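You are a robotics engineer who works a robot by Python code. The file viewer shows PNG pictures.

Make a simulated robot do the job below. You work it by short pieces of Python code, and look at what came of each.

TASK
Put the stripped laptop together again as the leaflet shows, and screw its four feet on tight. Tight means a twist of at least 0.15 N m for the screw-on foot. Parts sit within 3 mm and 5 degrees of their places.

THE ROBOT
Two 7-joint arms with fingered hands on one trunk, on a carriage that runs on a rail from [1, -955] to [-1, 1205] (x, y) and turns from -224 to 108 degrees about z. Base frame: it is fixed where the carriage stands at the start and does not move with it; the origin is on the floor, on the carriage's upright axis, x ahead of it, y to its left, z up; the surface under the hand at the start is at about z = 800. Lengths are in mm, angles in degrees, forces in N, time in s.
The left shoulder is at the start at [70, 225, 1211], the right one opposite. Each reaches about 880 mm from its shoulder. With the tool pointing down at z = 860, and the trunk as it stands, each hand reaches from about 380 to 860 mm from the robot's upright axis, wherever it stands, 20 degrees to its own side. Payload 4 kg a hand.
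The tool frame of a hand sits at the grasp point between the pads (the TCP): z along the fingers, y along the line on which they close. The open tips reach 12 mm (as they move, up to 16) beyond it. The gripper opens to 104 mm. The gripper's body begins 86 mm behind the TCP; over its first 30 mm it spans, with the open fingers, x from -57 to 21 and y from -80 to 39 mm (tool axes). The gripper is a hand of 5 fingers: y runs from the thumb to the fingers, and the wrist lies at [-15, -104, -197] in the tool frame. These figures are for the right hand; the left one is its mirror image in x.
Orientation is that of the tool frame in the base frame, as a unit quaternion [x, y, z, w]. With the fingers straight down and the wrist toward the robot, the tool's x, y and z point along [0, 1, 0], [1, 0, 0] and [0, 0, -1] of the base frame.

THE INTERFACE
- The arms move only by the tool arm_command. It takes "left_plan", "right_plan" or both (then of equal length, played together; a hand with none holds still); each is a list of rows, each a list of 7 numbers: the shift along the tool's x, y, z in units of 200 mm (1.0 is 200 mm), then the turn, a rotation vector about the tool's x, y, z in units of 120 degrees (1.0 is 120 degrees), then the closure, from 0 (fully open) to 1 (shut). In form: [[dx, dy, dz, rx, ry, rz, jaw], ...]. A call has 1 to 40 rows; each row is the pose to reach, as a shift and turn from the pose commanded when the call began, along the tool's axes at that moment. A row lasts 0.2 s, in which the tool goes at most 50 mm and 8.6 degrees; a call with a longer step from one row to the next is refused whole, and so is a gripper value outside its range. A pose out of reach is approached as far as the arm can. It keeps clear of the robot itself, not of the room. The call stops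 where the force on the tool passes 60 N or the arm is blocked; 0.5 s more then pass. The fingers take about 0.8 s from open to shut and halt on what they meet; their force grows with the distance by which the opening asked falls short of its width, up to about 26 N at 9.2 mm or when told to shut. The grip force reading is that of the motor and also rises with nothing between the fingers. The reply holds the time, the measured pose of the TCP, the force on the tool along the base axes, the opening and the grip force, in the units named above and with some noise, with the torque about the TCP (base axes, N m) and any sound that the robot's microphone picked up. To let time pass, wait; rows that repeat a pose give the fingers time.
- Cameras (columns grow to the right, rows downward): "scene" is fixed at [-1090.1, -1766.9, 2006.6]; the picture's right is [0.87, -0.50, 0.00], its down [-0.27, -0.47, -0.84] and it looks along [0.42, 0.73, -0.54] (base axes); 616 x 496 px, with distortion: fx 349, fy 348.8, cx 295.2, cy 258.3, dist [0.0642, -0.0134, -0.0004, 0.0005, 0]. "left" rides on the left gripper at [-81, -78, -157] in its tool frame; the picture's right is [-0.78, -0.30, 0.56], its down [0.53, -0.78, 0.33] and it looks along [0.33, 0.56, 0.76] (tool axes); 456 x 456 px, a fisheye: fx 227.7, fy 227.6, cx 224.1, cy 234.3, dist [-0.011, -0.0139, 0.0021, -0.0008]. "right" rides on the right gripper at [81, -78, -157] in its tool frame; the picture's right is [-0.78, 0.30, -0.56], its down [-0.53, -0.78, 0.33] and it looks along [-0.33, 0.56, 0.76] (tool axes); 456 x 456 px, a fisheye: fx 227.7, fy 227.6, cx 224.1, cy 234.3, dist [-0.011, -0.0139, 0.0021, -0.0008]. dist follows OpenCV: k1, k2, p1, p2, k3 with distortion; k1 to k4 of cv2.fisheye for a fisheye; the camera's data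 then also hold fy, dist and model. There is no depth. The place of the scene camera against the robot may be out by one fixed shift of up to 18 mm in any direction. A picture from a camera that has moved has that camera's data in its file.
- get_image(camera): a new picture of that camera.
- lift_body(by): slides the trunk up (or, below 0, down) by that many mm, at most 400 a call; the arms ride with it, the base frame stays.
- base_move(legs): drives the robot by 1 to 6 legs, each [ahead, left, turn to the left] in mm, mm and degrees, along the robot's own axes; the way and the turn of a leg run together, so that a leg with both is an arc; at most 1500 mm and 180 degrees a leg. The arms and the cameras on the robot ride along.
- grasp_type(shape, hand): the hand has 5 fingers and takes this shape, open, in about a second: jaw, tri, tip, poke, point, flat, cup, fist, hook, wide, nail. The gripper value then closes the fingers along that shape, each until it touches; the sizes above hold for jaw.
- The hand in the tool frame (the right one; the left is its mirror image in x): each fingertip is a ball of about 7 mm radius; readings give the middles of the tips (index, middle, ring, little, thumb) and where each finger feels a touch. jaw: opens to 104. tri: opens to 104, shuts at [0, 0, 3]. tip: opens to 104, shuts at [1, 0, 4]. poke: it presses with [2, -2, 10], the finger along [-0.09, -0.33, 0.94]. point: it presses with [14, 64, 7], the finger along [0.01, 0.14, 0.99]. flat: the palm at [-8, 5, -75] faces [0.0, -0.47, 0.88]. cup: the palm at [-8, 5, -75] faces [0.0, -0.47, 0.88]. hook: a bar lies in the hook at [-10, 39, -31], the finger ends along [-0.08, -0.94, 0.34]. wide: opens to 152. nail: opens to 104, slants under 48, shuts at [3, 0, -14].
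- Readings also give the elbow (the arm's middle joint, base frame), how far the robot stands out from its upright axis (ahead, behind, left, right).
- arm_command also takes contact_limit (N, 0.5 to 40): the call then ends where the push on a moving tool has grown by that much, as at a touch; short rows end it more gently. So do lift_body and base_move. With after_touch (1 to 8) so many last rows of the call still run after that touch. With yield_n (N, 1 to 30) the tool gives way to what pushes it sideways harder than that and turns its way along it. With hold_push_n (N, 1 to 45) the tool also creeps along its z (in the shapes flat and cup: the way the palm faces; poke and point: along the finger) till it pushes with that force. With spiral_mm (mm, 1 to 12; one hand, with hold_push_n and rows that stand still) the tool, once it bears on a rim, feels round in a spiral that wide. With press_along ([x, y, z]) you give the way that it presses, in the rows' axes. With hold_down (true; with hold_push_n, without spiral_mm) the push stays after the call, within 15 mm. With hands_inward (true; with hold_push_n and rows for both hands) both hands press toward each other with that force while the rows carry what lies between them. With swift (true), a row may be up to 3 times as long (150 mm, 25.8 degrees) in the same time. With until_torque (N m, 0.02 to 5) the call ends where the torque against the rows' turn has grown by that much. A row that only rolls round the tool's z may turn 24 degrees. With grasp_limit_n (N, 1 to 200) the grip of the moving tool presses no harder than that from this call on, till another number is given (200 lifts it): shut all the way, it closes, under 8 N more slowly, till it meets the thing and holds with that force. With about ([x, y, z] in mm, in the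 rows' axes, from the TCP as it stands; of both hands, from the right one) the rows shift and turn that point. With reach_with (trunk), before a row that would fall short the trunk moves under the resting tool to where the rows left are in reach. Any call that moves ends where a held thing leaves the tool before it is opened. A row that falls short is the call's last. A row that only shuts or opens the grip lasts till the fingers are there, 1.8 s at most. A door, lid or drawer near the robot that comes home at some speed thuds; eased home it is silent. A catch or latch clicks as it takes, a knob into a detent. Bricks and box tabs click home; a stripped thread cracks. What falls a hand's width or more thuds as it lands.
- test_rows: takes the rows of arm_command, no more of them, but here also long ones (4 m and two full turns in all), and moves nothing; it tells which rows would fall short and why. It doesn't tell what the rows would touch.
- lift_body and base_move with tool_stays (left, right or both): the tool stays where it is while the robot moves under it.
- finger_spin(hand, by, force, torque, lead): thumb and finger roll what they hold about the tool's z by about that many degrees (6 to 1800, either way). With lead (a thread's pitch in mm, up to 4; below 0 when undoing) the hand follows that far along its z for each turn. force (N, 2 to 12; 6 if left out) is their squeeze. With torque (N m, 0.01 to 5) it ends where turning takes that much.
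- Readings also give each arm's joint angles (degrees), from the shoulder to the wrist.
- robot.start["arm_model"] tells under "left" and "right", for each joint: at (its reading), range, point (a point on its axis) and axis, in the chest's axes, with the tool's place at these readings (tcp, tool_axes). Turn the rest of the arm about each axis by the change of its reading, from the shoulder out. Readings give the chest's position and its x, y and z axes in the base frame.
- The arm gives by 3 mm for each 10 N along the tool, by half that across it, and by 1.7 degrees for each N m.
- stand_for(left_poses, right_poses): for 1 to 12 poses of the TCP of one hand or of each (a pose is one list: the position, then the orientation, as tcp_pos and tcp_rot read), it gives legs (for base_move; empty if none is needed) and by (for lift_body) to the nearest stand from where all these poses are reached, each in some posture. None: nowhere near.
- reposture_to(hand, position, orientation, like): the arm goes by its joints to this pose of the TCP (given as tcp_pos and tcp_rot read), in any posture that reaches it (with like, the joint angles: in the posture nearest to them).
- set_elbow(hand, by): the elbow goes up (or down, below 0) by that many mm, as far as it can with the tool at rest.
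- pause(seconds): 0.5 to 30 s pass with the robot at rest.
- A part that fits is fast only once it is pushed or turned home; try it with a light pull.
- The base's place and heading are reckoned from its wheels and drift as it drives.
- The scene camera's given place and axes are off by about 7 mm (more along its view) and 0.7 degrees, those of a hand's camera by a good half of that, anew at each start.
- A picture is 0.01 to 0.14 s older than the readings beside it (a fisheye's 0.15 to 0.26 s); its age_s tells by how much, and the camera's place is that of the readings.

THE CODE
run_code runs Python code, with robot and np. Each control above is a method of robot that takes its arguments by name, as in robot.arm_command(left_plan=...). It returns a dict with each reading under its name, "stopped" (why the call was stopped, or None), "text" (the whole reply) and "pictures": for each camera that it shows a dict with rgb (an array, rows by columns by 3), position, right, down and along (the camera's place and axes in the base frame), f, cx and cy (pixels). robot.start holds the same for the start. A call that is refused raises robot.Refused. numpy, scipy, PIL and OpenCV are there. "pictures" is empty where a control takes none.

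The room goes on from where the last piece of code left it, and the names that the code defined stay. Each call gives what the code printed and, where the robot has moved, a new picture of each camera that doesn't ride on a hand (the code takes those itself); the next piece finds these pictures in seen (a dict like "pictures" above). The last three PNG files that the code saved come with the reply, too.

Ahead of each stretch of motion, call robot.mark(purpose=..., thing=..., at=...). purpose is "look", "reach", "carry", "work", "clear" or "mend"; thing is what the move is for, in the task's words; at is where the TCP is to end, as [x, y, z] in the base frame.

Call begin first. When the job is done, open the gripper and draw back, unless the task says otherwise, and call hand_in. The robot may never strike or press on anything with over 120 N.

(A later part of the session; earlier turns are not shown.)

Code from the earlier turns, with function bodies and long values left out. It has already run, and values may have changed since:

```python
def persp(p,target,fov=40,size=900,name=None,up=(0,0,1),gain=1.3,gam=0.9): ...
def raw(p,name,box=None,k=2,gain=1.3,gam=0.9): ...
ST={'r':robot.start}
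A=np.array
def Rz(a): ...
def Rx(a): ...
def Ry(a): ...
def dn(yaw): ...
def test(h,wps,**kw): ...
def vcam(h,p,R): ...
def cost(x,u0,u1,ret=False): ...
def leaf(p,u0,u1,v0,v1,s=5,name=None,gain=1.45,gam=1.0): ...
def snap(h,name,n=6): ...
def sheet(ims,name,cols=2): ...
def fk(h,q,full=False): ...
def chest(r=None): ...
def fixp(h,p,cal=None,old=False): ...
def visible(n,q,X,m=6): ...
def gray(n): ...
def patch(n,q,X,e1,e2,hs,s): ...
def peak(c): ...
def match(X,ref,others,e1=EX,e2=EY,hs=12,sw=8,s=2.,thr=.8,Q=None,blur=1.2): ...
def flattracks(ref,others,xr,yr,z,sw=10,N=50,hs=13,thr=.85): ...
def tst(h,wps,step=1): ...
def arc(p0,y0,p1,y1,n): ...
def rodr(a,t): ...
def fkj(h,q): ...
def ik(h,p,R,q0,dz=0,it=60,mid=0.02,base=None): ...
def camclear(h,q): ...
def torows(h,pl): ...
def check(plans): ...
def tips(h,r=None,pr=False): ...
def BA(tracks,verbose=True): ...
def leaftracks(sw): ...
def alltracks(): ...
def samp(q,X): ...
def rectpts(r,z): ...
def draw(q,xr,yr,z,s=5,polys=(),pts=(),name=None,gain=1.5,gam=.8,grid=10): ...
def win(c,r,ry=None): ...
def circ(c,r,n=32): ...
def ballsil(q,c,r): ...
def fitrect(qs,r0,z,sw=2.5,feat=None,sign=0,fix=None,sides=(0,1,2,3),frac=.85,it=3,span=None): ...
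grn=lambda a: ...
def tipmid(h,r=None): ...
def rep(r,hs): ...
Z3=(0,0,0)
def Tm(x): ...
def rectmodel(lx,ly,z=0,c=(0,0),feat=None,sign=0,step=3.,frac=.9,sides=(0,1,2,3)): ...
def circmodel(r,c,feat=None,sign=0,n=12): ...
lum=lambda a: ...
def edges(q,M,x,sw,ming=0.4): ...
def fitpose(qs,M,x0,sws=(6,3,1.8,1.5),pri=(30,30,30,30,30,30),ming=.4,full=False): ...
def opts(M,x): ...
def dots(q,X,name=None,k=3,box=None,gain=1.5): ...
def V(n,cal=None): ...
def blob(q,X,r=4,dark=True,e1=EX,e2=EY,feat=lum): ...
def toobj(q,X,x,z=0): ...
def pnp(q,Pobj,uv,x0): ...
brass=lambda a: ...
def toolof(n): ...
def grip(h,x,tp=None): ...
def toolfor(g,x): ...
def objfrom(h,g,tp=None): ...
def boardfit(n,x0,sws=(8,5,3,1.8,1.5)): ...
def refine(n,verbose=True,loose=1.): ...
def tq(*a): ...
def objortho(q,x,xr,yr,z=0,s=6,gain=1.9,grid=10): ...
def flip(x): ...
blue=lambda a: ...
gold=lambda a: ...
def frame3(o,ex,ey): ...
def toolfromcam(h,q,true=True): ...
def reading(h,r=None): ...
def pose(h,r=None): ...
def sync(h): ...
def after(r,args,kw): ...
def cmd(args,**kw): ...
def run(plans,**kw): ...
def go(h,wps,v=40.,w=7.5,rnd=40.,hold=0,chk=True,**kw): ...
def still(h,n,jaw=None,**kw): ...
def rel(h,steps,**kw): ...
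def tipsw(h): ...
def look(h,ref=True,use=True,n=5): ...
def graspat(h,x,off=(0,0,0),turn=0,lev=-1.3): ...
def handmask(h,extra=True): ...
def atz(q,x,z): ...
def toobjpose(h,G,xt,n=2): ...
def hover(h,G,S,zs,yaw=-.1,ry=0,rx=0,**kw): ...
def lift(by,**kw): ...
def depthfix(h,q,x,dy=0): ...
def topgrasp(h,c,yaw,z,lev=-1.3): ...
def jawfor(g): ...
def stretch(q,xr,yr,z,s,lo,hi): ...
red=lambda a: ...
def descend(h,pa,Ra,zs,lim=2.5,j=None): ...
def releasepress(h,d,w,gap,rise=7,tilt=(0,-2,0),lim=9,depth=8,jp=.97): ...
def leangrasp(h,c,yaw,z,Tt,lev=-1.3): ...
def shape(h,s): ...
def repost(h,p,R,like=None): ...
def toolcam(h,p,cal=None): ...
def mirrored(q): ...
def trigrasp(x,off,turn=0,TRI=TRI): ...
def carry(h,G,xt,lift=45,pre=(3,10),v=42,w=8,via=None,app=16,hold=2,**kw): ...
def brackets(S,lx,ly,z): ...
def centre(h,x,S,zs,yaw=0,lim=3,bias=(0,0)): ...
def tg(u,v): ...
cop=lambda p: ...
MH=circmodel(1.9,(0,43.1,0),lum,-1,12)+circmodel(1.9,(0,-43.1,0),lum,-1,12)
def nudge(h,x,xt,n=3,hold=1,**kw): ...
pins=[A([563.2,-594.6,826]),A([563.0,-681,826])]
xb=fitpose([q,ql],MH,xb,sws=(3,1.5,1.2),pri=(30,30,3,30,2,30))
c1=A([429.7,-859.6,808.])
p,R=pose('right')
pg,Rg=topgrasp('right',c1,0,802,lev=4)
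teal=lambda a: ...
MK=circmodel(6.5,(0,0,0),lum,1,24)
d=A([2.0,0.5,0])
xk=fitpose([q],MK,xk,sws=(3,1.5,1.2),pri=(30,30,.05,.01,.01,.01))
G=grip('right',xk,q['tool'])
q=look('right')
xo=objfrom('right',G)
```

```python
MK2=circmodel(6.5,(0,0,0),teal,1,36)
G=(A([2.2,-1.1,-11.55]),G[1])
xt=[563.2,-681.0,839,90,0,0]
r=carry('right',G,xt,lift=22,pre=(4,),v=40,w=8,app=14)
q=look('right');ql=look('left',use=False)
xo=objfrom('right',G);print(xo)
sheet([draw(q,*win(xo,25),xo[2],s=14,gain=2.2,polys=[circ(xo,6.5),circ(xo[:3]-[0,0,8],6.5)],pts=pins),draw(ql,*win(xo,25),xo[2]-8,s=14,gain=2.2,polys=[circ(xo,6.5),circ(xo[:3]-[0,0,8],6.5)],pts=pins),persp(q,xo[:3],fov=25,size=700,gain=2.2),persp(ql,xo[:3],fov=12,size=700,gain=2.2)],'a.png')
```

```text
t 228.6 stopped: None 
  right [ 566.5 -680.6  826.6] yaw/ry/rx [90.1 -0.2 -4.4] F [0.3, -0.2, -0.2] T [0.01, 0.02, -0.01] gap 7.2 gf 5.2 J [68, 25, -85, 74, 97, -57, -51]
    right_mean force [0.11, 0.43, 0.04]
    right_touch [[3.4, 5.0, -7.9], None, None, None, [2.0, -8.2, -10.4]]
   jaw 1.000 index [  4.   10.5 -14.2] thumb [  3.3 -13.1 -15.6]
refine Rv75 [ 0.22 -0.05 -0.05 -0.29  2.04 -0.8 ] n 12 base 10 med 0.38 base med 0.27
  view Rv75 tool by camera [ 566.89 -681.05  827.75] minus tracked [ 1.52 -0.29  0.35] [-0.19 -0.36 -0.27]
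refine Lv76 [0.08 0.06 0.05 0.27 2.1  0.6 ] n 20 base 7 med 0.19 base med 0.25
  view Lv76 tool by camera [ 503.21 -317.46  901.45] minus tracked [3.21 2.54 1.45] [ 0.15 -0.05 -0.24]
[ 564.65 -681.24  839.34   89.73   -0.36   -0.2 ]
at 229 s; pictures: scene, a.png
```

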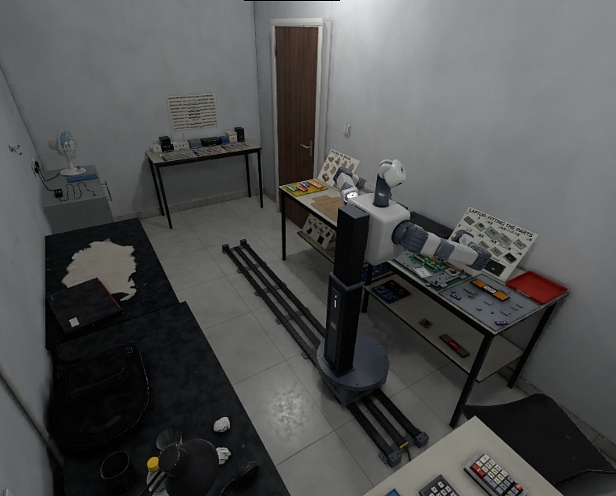

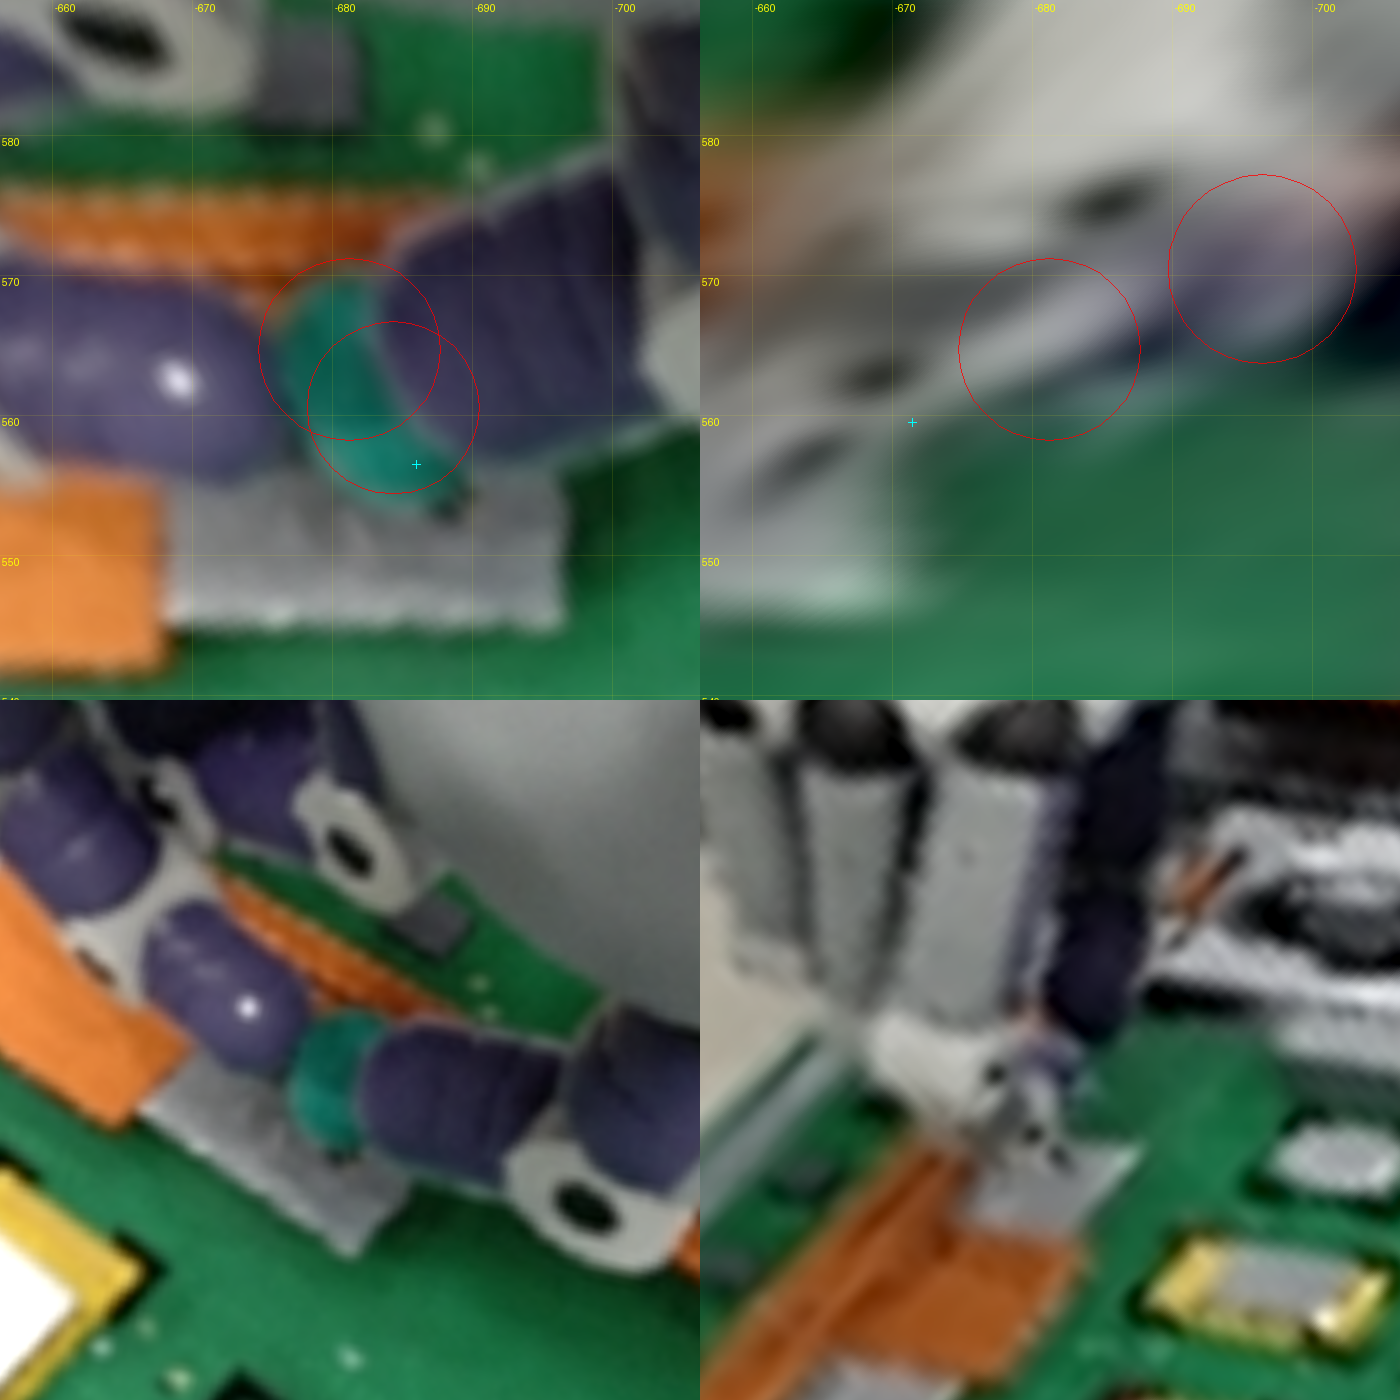

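```python
c=q['position']
def toz(q,X,z):
    c=q['position'];X=A(X,float);return c+(X-c)*(z-c[2])/(X[2]-c[2])
print('pin foot',toz(q,[553.6,-688.0,xo[2]],820.5))
xh5=fitpose([q],MH,xb,sws=(2,1.5,1.2),pri=(30,30,.3,.3,.1,.1));p_,R_=Tm(xh5);hp=p_+R_.apply([0,-43.1,0]);print('hole by model',hp)
capc=toz(q,[xo[0]-1.2,xo[1]-1.0,xo[2]],xo[2]-1.8);print('cap',capc)
d=A([563.1-capc[0],-681.0-capc[1],0]);print(d)
r=rel('right',[(d+[0,0,-z],Z3,None) for z in (0.5,2,3.5,5,6.5,8,9.5,11)],contact_limit=3)
print([l for l in r['text'].split('\n') if 'heard' in l])
q=look('right')
xo=objfrom('right',G);print(xo)
sheet([draw(q,*win(xo,25),xo[2],s=14,gain=2.2,polys=[circ(xo,6.5),circ(xo[:3]-[0,0,8],6.5)],pts=pins),persp(q,xo[:3],fov=25,size=700,gain=2.2)],'a.png')
```

```text
pin foot [ 562.45 -681.14  820.5 ]
fit [ 562.81 -638.17  820.38   -0.24   -0.09   -0.47] n 128 med 0.16 inl 0.96
hole by model [ 562.64 -681.27  820.73]
cap [ 564.42 -681.51  837.54]
[-1.32  0.51  0.  ]
t 230.5 stopped: stopped in row 7 (right hand): the force on the tool changed by as much as was asked; the commanded pose now lies on the row's line, as far along as the tool got 
  right [ 566.3 -678.   822.8] yaw/ry/rx [90.2 -0.2 -4.4] F [0.4, -0.6, -0.8] T [0.0, 0.03, 0.02] gap 7.6 gf 5.3 J [68, 25, -87, 73, 98, -56, -52]
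    right_touch [[3.5, 5.3, -8.1], None, None, None, [1.8, -8.3, -10.9]]
   jaw 1.000 index [  4.   10.5 -14.2] thumb [  2.4 -13.9 -15.3]
[]
refine Rv77 [ 0.09 -0.07 -0.06  0.35  1.38  0.99] n 12 base 10 med 0.28 base med 0.28
  view Rv77 tool by camera [ 566.47 -680.04  822.82] minus tracked [ 0.89 -1.36 -0.44] [-0.11 -0.02 -0.25]
[ 564.23 -680.21  834.42   89.62   -0.33   -0.24]
at 231 s; pictures: scene, a.png
```

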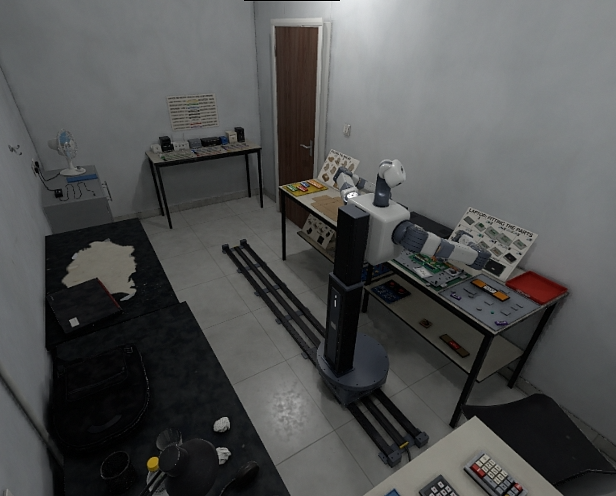

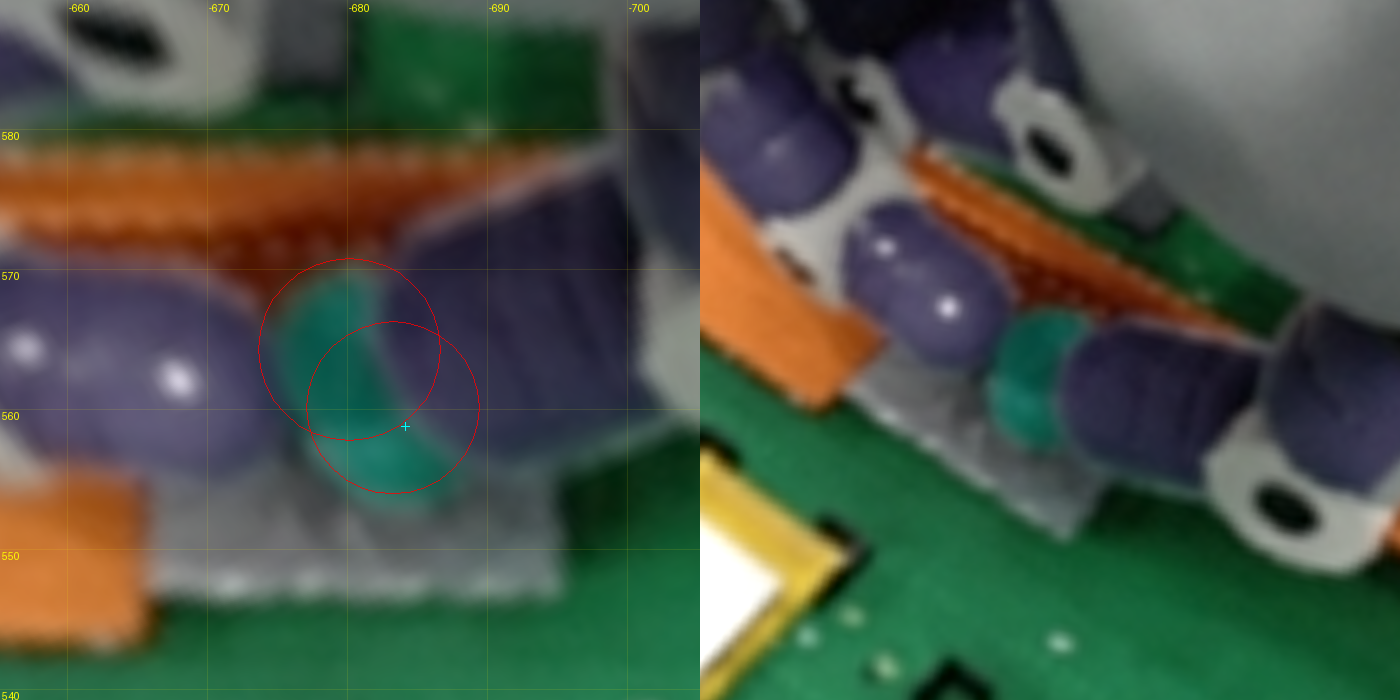

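```python
r=rel('right',[((-0.8,-0.4,0.8),Z3,None),((-1.5,-0.8,0.6),Z3,None),((-1.5,-0.8,0.6),Z3,None)])
r=rel('right',[((0,0,-z),Z3,None) for z in (1.2,2.4,3.6,4.8,6,7.2)],contact_limit=3.5)
print([l for l in r['text'].split('\n') if 'heard' in l])
q=look('right')
xo=objfrom('right',G);print(xo)
xh5=fitpose([q],MH,xb,sws=(2,1.5,1.2),pri=(30,30,.3,.3,.1,.1));p_,R_=Tm(xh5);hp=p_+R_.apply([0,-43.1,0]);print('hole by model',hp)
sheet([draw(q,*win(xo,25),xo[2],s=14,gain=2.2,polys=[circ(xo,6.5),circ(xo[:3]-[0,0,8],6.5)],pts=pins),persp(q,xo[:3],fov=25,size=700,gain=2.2)],'a.png')
```

```text
t 231.4 stopped: None 
  right [ 563.3 -680.8  822.6] yaw/ry/rx [90.1 -0.2 -4.4] F [-0.2, -0.4, 0.3] T [0.03, -0.01, 0.04] gap 7.6 gf 4.8 J [68, 25, -87, 74, 98, -56, -52]
    right_touch [[2.6, 5.3, -8.2], None, None, None, [1.5, -7.5, -10.1]]
   jaw 1.000 index [  4.   10.5 -14.2] thumb [  2.4 -13.9 -15.3]
t 233.4 stopped: stopped in row 6 (right hand): the force on the tool changed by as much as was asked; the commanded pose now lies on the row's line, as far along as the tool got 
  right [ 564.6 -679.2  818.2] yaw/ry/rx [90.2 -0.2 -4.5] F [-0.2, 1.2, 0.2] T [0.0, 0.04, 0.02] gap 7.7 gf 4.8 J [68, 25, -86, 73, 98, -56, -52]
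    right_touch [[2.7, 4.6, -8.3], None, None, None, [2.0, -8.3, -10.1]]
   jaw 1.000 index [  4.   10.5 -14.2] thumb [  3.2 -13.  -14.9]
[]
refine Rv78 [ 0.14 -0.05 -0.01  0.25  1.72 -0.45] n 10 base 8 med 0.23 base med 0.21
  view Rv78 tool by camera [ 565.18 -680.7   818.59] minus tracked [ 0.92 -1.67  0.22] [-0.08 -0.08 -0.2 ]
[ 562.92 -680.87  830.18   89.69   -0.42   -0.22]
fit [ 562.96 -637.95  820.27   -0.3    -0.09   -0.48] n 120 med 0.16 inl 0.99
hole by model [ 562.73 -681.05  820.63]
at 233 s; pictures: scene, a.png
```

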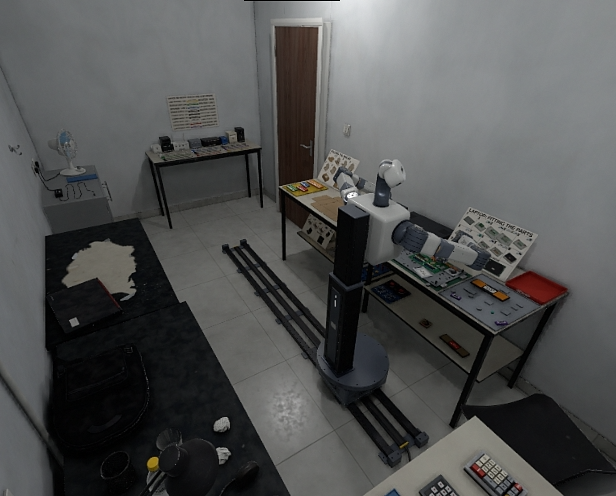

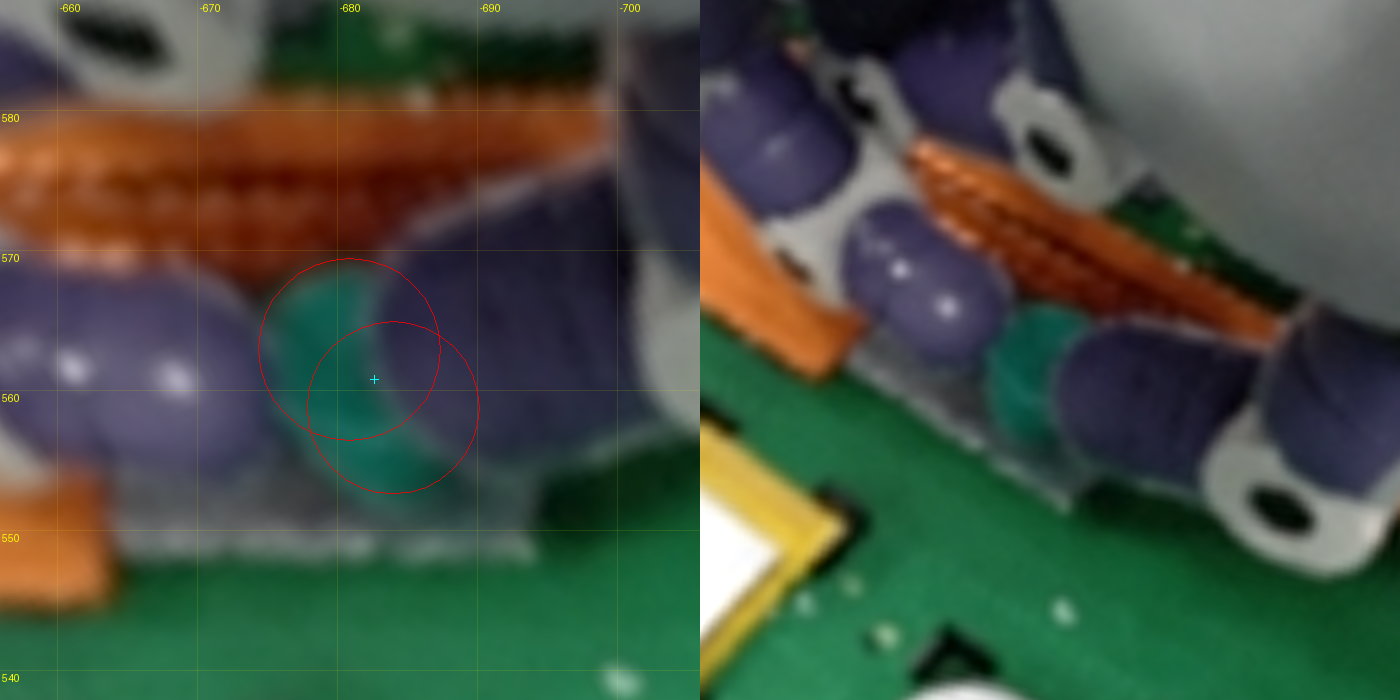

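```python
robot.mark(purpose='work',thing='teal cap',at=[565,-681,822])
r=releasepress('right',(0,0,0),Z3,20,rise=8,tilt=(3,0,0),lim=12,depth=6)
print([l for l in r['text'].split('\n') if 'heard' in l])
q=look('right')
sheet([draw(q,*win((563,-681),25),828.5,s=14,gain=2.2,polys=[circ((562.8,-681,828.5),6.5),circ((562.8,-681,820.5),6.5)],pts=pins),persp(q,xo[:3],fov=25,size=700,gain=2.2)],'a.png')
```

```text
t 235.1 stopped: None 
  right [ 563.3 -678.7  826.7] yaw/ry/rx [89.9 -0.3 -1.6] F [0.0, 0.1, 0.3] T [0.03, -0.01, -0.01] gap 9.8 gf 0.1 J [67, 26, -84, 74, 100, -55, -54]
   jaw 0.970 index [  4.1  10.6 -12.6] thumb [  3.2 -13.  -14.9]
t 237.5 stopped: stopped in row 8 (right hand): the force on the tool changed by as much as was asked; the commanded pose now lies on the row's line, as far along as the tool got ['heard: snap']
  right [ 565.4 -679.9  823.6] yaw/ry/rx [90.  -0.2 -1.3] F [-1.4, -0.9, 5.9] T [-0.05, 0.03, -0.02] gap 3.6 gf 0.1 J [66, 26, -84, 73, 100, -55, -55]
    right_touch [None, None, None, None, [-1.3, -3.8, -7.5]]
   jaw 0.970 index [  2.8  11.1 -12.2] thumb [  2.2 -10.2 -15. ]
['heard: snap']
refine Rv79 [ 0.25 -0.09 -0.04  0.36  2.38 -0.71] n 10 base 8 med 0.28 base med 0.28
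  view Rv79 tool by camera [ 565.57 -680.26  822.78] minus tracked [ 1.01 -1.55 -0.4 ] [-0.1  -0.13 -0.17]
at 237 s; pictures: scene, a.png
```

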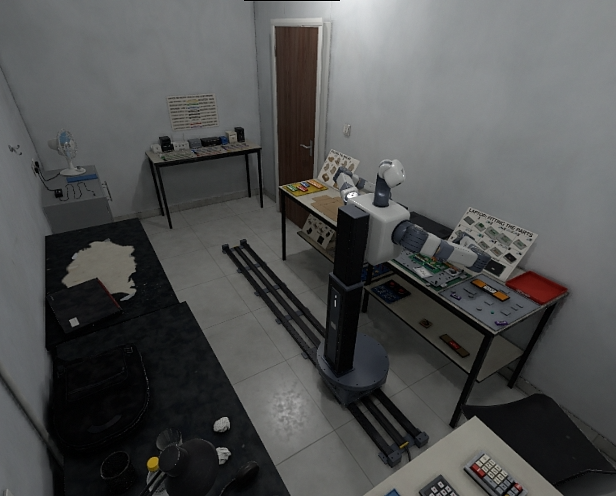

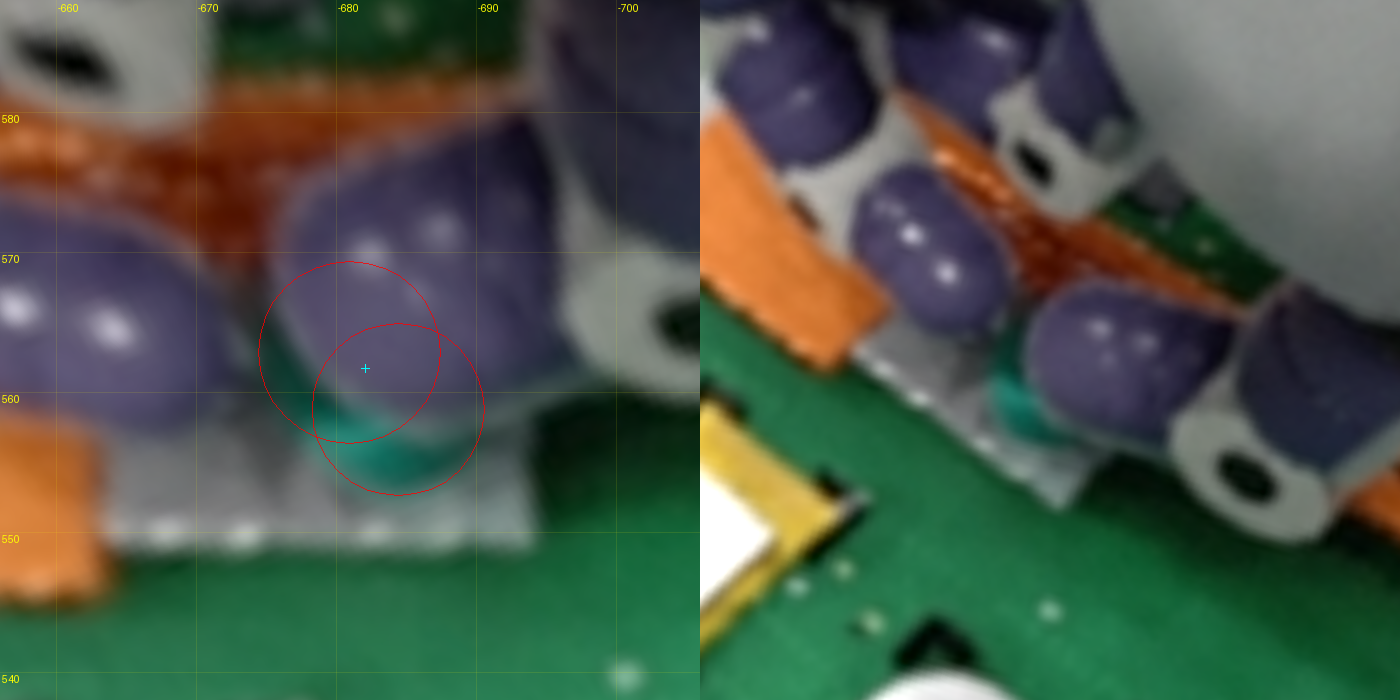

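```python
c2=A([439,-1112.8,811.])
p,R=pose('right')
for yw in (90,70,50):
    pg,Rg=topgrasp('right',c2,yw,803,lev=-1.3)
    print(yw,tst('right',[(p+[0,0,35],R),(pg+[0,20,60],Rg),(pg,Rg)]))
    print(ik('right',pg,Rg,A(ST['r']['right_joint angles'])) )
```

```text
90 every row is in reach
(array([  34.21,   65.5 ,  -47.55,   65.65,  113.99,  -80.56, -106.31]), np.float64(1.7053025658242404e-13), array([  157.6 , -1164.45,  1092.71]))
70 every row is in reach
(array([ 23.17,  70.89, -40.79,  74.08, 117.97, -64.93, -90.84]), np.float64(1.2710574864626038e-13), array([  121.89, -1177.46,  1105.09]))
50 every row is in reach
(array([ 19.42,  78.45, -46.17,  83.29, 123.53, -44.23, -75.54]), np.float64(3.06111178766429e-13), array([   99.4 , -1190.25,  1139.87]))
at 237 s; pictures: scene
```

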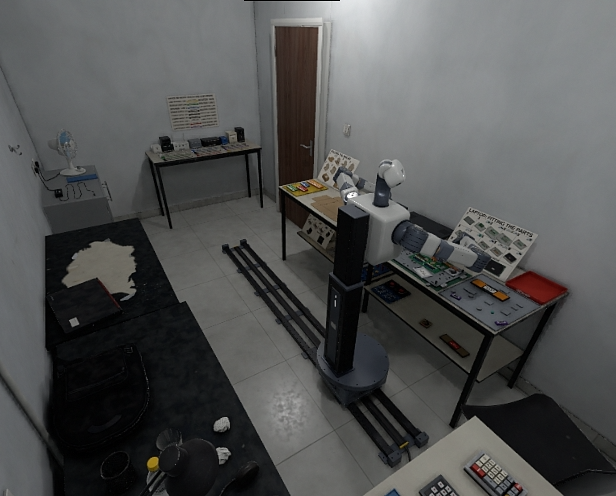

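```python
pg,Rg=topgrasp('right',c2,72,803,lev=1)
robot.mark(purpose='reach',thing='teal cap',at=[float(v) for v in pg])
r=go('right',[(p+[-3,-8,30],R,0.9),(pg+[8,35,55],Rg,jawfor(26)),(pg+[0,0,17],Rg,jawfor(24))],v=45,rnd=30,hold=2)
q=look('right')
xk=fitpose([q],MK,[439,-1112.8,811,0,0,0],sws=(4,3,1.5,1.2),pri=(30,30,.05,.01,.01,.01))
print(tipsw('right')[[0,4]],tipmid('right'))
draw(q,*win(c2,30),811,s=10,gain=1.8,name='a.png',polys=[circ(xk,6.5)]);raw(q,'b.png')
```

```text
t 240.6 stopped: None 
  right [  443.5 -1113.8   813.5] yaw/ry/rx [72.4  0.3 -1. ] F [-0.2, 0.6, -0.2] T [0.01, 0.0, 0.01] gap 24.3 gf 0.2 J [51, 76, -77, 76, 128, -60, -94]
    right_mean force [-0.23, 0.09, -0.26]
   jaw 0.764 index [  1.9  19.2 -13.4] thumb [  2.9 -19.9 -14.3]
refine Rv80 [ 0.06 -0.06 -0.1  -0.9   1.48 -0.39] n 56 base 8 med 0.21 base med 0.27
  view Rv80 tool by camera [  442.73 -1114.56   813.4 ] minus tracked [ 0.98 -1.8  -0.39] [-0.02  0.05  0.24]
fit [  437.37 -1114.14   811.      -0.       0.      -0.  ] n 12 med 0.33 inl 0.67
[[  446.86 -1095.47   826.45]
 [  433.98 -1132.38   828.06]] [  2.4   -0.35 -13.85]
at 241 s; pictures: scene, a.png, b.png
```

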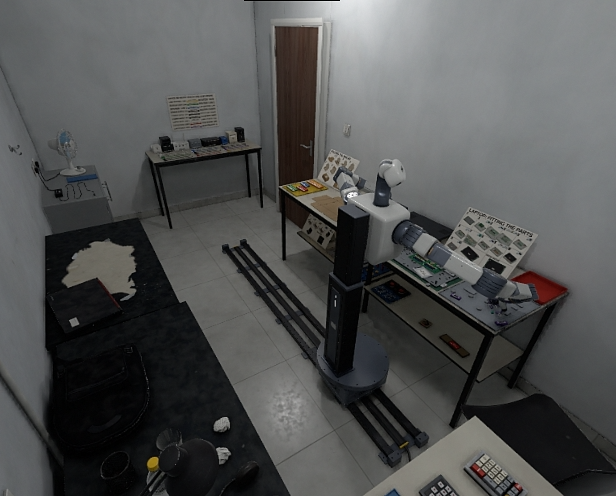

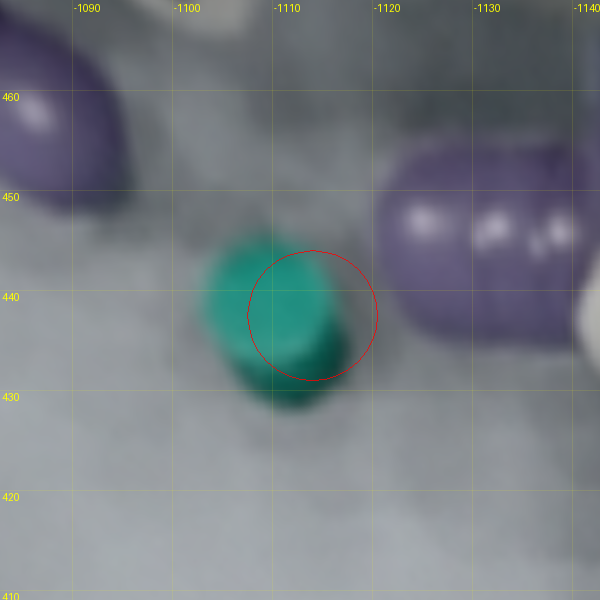

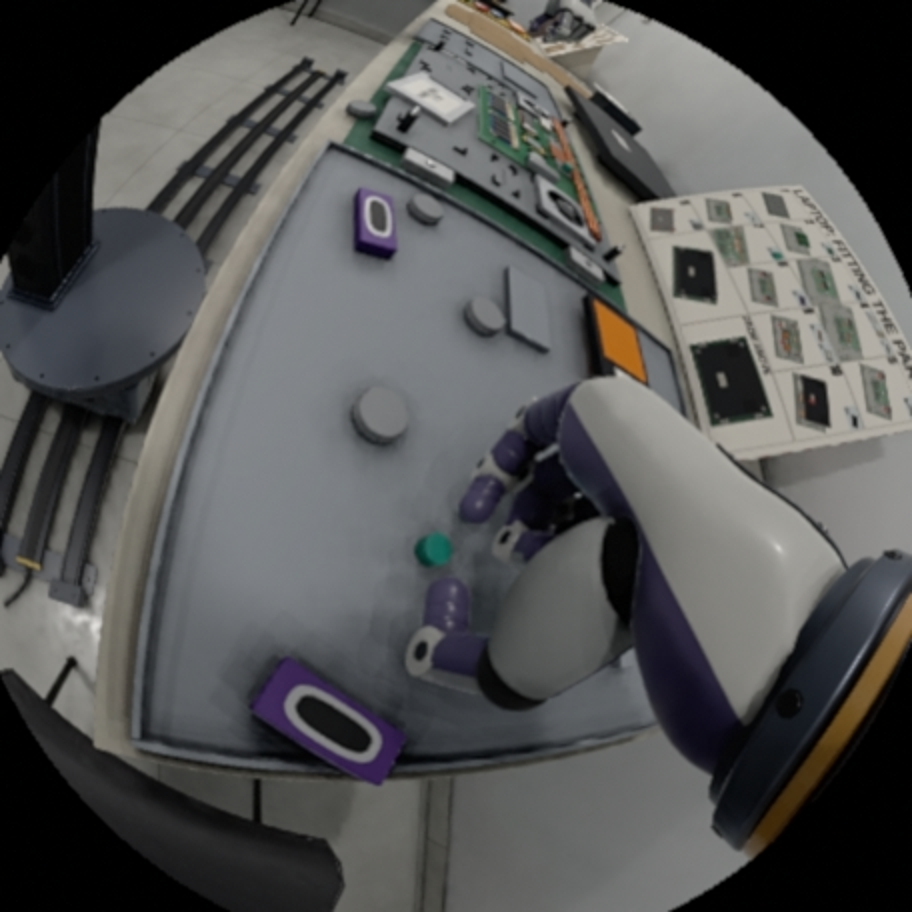

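```python
d=A([-1.7,2.9,0])
r=rel('right',[(d+[0,0,-3],Z3,None),(d+[0,0,-8],Z3,jawfor(22))])
r=rel('right',[((0,0,-z),Z3,None) for z in (2.5,4.5,6,7.5,9,10.5)],contact_limit=2.5)
r=still('right',3,1.0,grasp_limit_n=5,hold_push_n=2)
q=look('right')
xk=A([438.6,-1110.7,812.7,0,0,0]);print(grip('right',xk,q['tool'])[0])
draw(q,*win(c2,25),812.7,s=14,gain=2.2,name='a.png',polys=[circ(xk,6.5),circ(xk[:3]-[0,0,8],6.5)])
```

```text
t 241.4 stopped: None 
  right [  441.9 -1109.9   804.5] yaw/ry/rx [72.4  0.3 -1. ] F [0.7, -0.1, -0.2] T [0.0, -0.01, 0.0] gap 23.9 gf 0.1 J [50, 76, -77, 76, 128, -59, -94]
   jaw 0.782 index [  2.5  18.7 -13.6] thumb [  2.9 -19.9 -14.3]
t 243.3 stopped: stopped in row 6 (right hand): the force on the tool changed by as much as was asked; the commanded pose now lies on the row's line, as far along as the tool got 
  right [  441.  -1109.9   797. ] yaw/ry/rx [72.4  0.3 -1. ] F [-0.1, 0.1, 1.5] T [0.01, -0.01, 0.0] gap 23.6 gf 0.1 J [49, 75, -77, 75, 128, -59, -95]
    right_touch [[5.6, 14.5, -7.1], None, None, None, None]
   jaw 0.782 index [  2.8  18.3 -13.2] thumb [  2.9 -19.9 -14.3]
t 245.0 stopped: None 
  right [  441.4 -1110.1   797.2] yaw/ry/rx [72.4  0.2 -1. ] F [0.8, 0.0, 2.7] T [0.05, -0.02, -0.01] gap 8.2 gf 4.7 J [49, 75, -77, 75, 128, -58, -95]
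    right_mean force [0.4, -0.03, 1.89]
    right_touch [[5.2, 7.9, -10.5], None, None, None, [3.7, -8.9, -14.6]]
   jaw 1.000 index [  4.    9.6 -13.8] thumb [  3.1 -13.  -14.8]
refine Rv81 [ 0.06 -0.02  0.05 -0.68  1.62 -0.39] n 49 base 3 med 0.22 base med 0.47
  view Rv81 tool by camera [  442.08 -1111.12   797.82] minus tracked [ 0.23 -1.44  0.02] [-0.06  0.05 -0.11]
[  3.43  -0.95 -14.87]
at 245 s; pictures: scene, a.png
```

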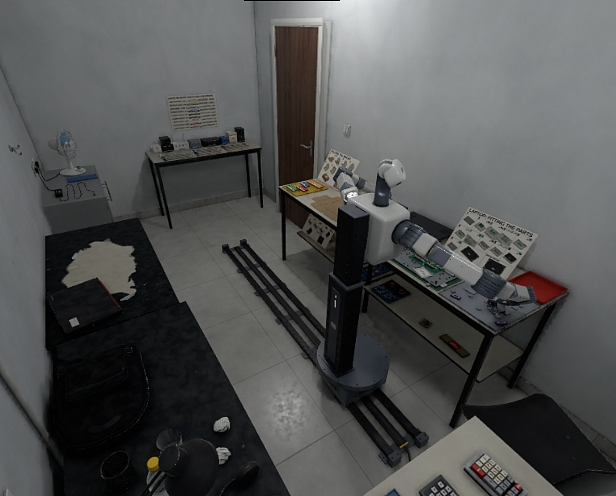

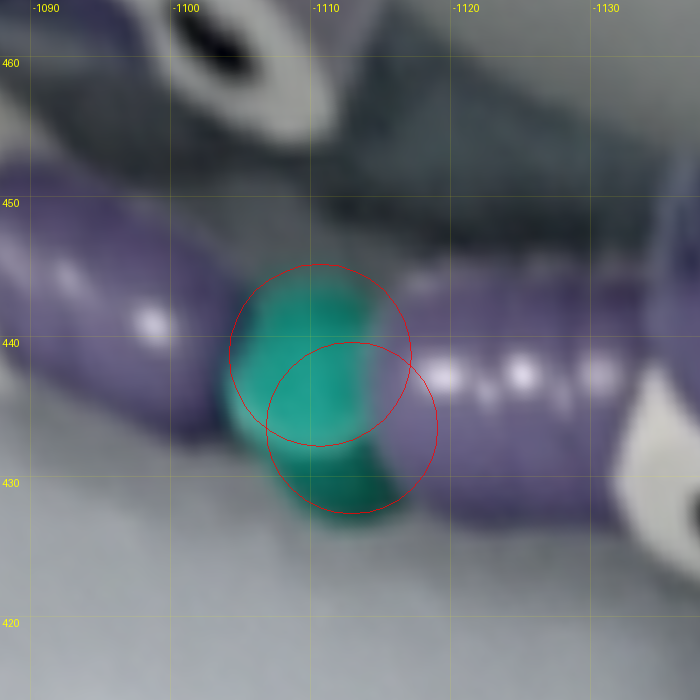

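```python
xk=A([437.9,-1110.5,812.7,72,0,0]);G=grip('right',xk,q['tool'])
xt=[562.6,-594.9,838,90,0,0]
robot.mark(purpose='carry',thing='teal cap',at=[566,-594,815])
r=carry('right',G,xt,lift=55,pre=(4,12),v=45,w=8,app=16)
q=look('right')
xo=objfrom('right',G);print(xo)
xh5=fitpose([q],MH,xb,sws=(2,1.5,1.2),pri=(30,30,.3,.3,.1,.1));p_,R_=Tm(xh5);hp=p_+R_.apply([0,43.1,0]);print('hole by model',hp)
sheet([draw(q,*win(xo,25),xo[2],s=14,gain=2.2,polys=[circ(xo,6.5),circ(xo[:3]-[0,0,8],6.5)],pts=[hp,hp+[0,0,4.5]]),persp(q,xo[:3],fov=25,size=700,gain=2.2)],'a.png')
```

```text
! tracked [ 566.76 -594.19  823.12] read [ 564.5 -590.3  820.3]
t 248.9 stopped: None 
  right [ 564.5 -590.3  820.3] yaw/ry/rx [90.2 -0.  -1.1] F [-0.8, 0.1, 2.1] T [-0.02, 0.01, -0.01] gap 8.1 gf 4.7 J [66, 14, -85, 66, 96, -54, -50]
    right_mean force [0.24, 0.21, 1.15]
    right_touch [[3.4, 5.1, -13.7], None, None, None, [3.5, -7.7, -14.5]]
   jaw 1.000 index [  4.    9.6 -13.8] thumb [  3.4 -12.6 -15.6]
refine Rv82 [ 0.06 -0.05  0.02  0.88  0.35 -0.58] n 8 base 6 med 0.3 base med 0.23
  view Rv82 tool by camera [ 565.93 -590.49  819.44] minus tracked [-0.84  3.71 -3.68] [0.06 0.19 0.01]
[ 561.81 -591.21  834.34   90.01    0.19    0.06]
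fit [ 562.77 -637.76  820.23   -0.26   -0.08   -0.47] n 90 med 0.25 inl 0.88
hole by model [ 562.97 -594.66  819.88]
at 249 s; pictures: scene, a.png
```

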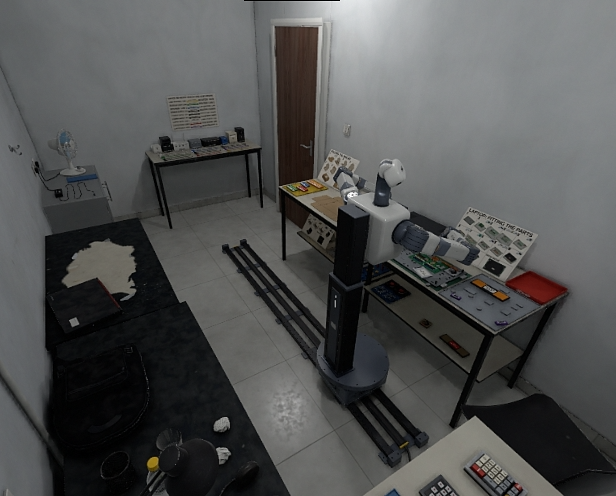

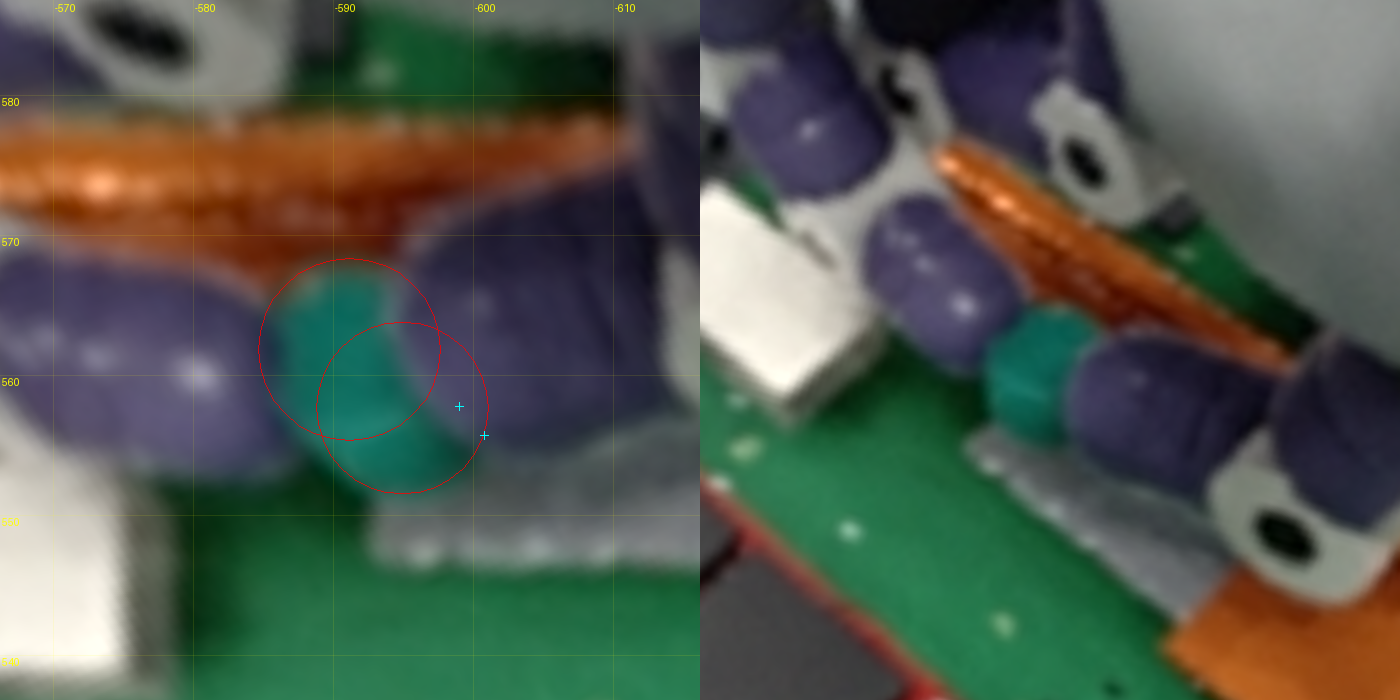

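```python
d=A([1.4,-3.2,0])
r=rel('right',[(d*.5+[0,0,1],Z3,None),(d+[0,0,0.8],Z3,None),(d+[0,0,0.8],Z3,None)])
r=rel('right',[((0,0,-z),Z3,None) for z in (1.2,2.4,3.6,4.8,6,7.2,8.4)],contact_limit=3)
print([l for l in r['text'].split('\n') if 'heard' in l])
q=look('right')
xo=objfrom('right',G);print(xo)
xh5=fitpose([q],MH,xb,sws=(2,1.5,1.2),pri=(30,30,.3,.3,.1,.1));p_,R_=Tm(xh5);hp=p_+R_.apply([0,43.1,0]);print('hole by model',hp)
sheet([draw(q,*win(xo,25),xo[2],s=14,gain=2.2,polys=[circ(xo,6.5),circ(xo[:3]-[0,0,8],6.5)],pts=[hp,hp+[0,0,4.5]]),persp(q,xo[:3],fov=25,size=700,gain=2.2)],'a.png')
```

```text
t 249.7 stopped: None 
  right [ 566.9 -594.9  820.2] yaw/ry/rx [90.2  0.2 -1.1] F [-0.3, 1.7, 0.5] T [-0.01, -0.07, -0.02] gap 8.7 gf 5.2 J [66, 14, -84, 66, 96, -54, -50]
    right_touch [[2.4, 5.4, -12.2], None, None, None, [2.8, -7.9, -13.9]]
   jaw 1.000 index [  2.9   9.7 -14.1] thumb [  4.8 -12.5 -15.1]
t 251.7 stopped: stopped in row 7 (right hand): the force on the tool changed by as much as was asked; the commanded pose now lies on the row's line, as far along as the tool got 
  right [ 568.1 -594.4  815.3] yaw/ry/rx [90.2  0.1 -1.1] F [-1.0, 2.9, 0.3] T [-0.03, -0.03, -0.02] gap 8.8 gf 5.4 J [66, 14, -84, 65, 96, -54, -51]
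    right_touch [[4.4, 6.1, -12.8], None, None, None, [3.9, -7.2, -14.0]]
   jaw 1.000 index [  2.9  11.1 -14.1] thumb [  3.2 -13.2 -16.1]
[]
refine Rv83 [ 0.1  -0.06  0.01  0.38  1.8   0.72] n 8 base 6 med 0.21 base med 0.11
  view Rv83 tool by camera [ 568.29 -595.66  815.9 ] minus tracked [ 0.99 -1.19 -0.13] [-0.02 -0.08 -0.13]
[ 564.15 -596.34  830.79   89.86    0.09   -0.04]
fit [ 562.69 -638.02  820.21   -0.39   -0.08   -0.47] n 95 med 0.29 inl 0.92
hole by model [ 562.98 -594.92  819.86]
at 252 s; pictures: scene, a.png
```

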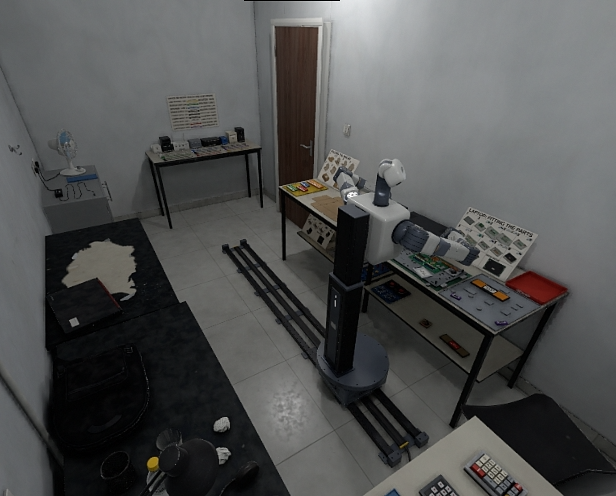

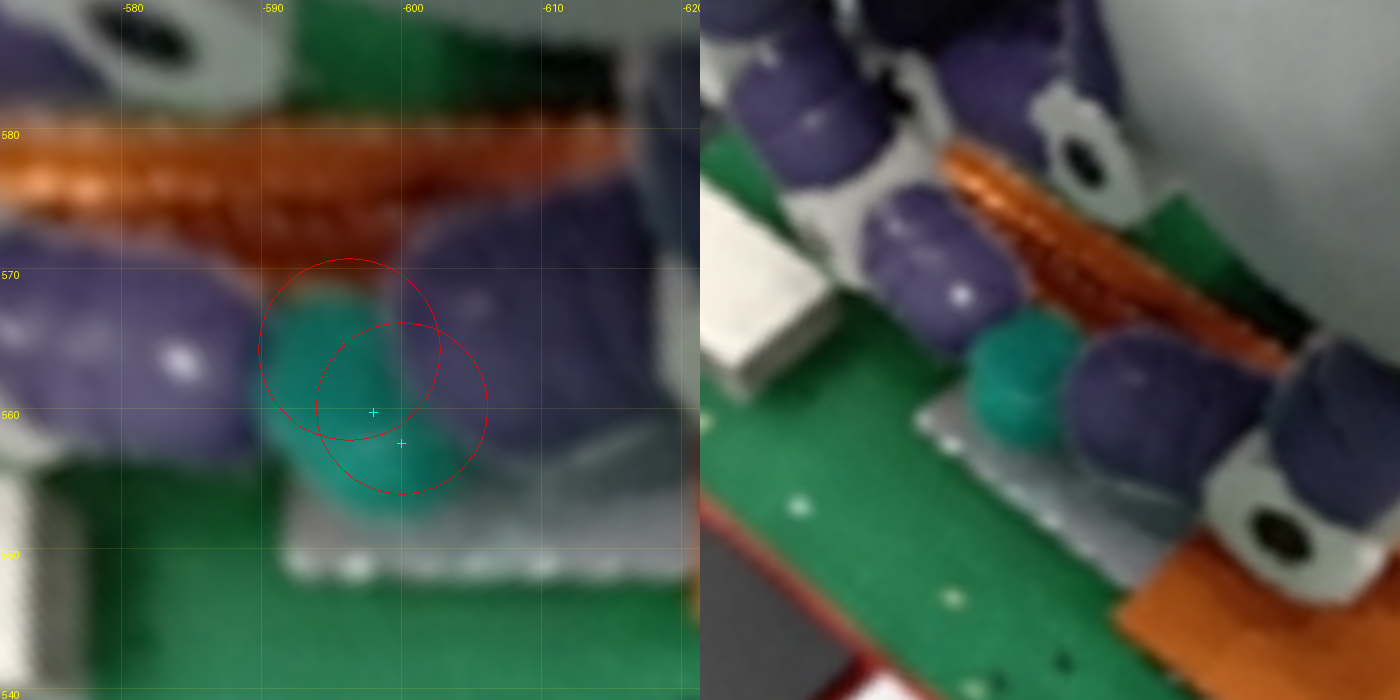

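```python
robot.mark(purpose='work',thing='teal cap',at=[566,-594,822])
r=releasepress('right',(-1.8,1.2,0),Z3,21,rise=10.5,tilt=(0,0,0),lim=12,depth=4)
print([l for l in r['text'].split('\n') if 'heard' in l])
q=look('right')
sheet([draw(q,*win((563,-595),25),828.5,s=14,gain=2.2,polys=[circ((563,-594.9,828.5),6.5),circ((563,-594.9,820.5),6.5)],pts=pins),persp(q,xo[:3],fov=25,size=700,gain=2.2)],'a.png')
ims=[]
for n in ['Rv80','Rv81','Rv46']:
    ims.append(draw(V(n),(355,445),(-1225,-1135),816,s=6,gain=1.8))
for n in ['Rv80','Rv46','Rv71']:
    ims.append(draw(V(n),(340,430),(-985,-895),816,s=6,gain=1.8))
sheet(ims,'b.png',cols=3)
for n in ['Rv80','Rv81','Rv46','Rv71']: print(n,V(n)['position'])
```

```text
t 252.7 stopped: None 
  right [ 568.  -595.5  825.5] yaw/ry/rx [90.1  0.1 -1.1] F [-0.4, 0.7, -0.2] T [-0.02, 0.0, 0.01] gap 8.0 gf 4.5 J [66, 14, -84, 66, 96, -55, -49]
    right_touch [[2.0, 5.0, -8.5], None, None, None, [4.5, -6.5, -8.3]]
   jaw 0.970 index [  3.3  10.5 -14.6] thumb [  2.5 -11.8 -15. ]
   ! tracked [ 566.49 -594.46  813.4 ] read [ 568.4 -594.5  818.5]
t 254.6 stopped: None ['heard: snap']
  right [ 568.4 -594.5  818.5] yaw/ry/rx [90.   0.  -0.9] F [0.8, -0.1, 9.7] T [-0.04, 0.05, 0.01] gap 8.9 gf 5.1 J [66, 14, -84, 65, 96, -54, -50]
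    right_touch [[3.9, 6.5, -9.2], None, None, None, [3.7, -6.5, -9.1]]
   jaw 0.970 index [  4.2  11.2 -14.3] thumb [  2.4 -12.3 -16.2]
['heard: snap']
refine Rv84 [ 0.02 -0.03 -0.05 -0.21  0.83  1.25] n 8 base 6 med 0.25 base med 0.16
  view Rv84 tool by camera [ 568.1  -595.19  818.88] minus tracked [ 1.62 -0.73  5.48] [ 0.1  -0.05 -0.12]
Rv80 [  348.09 -1154.44   960.91]
Rv81 [  347.24 -1150.66   945.29]
Rv46 [ 401.47 -938.51  979.83]
Rv71 [ 370.55 -784.92  967.57]
at 255 s; pictures: scene, a.png, b.png
```

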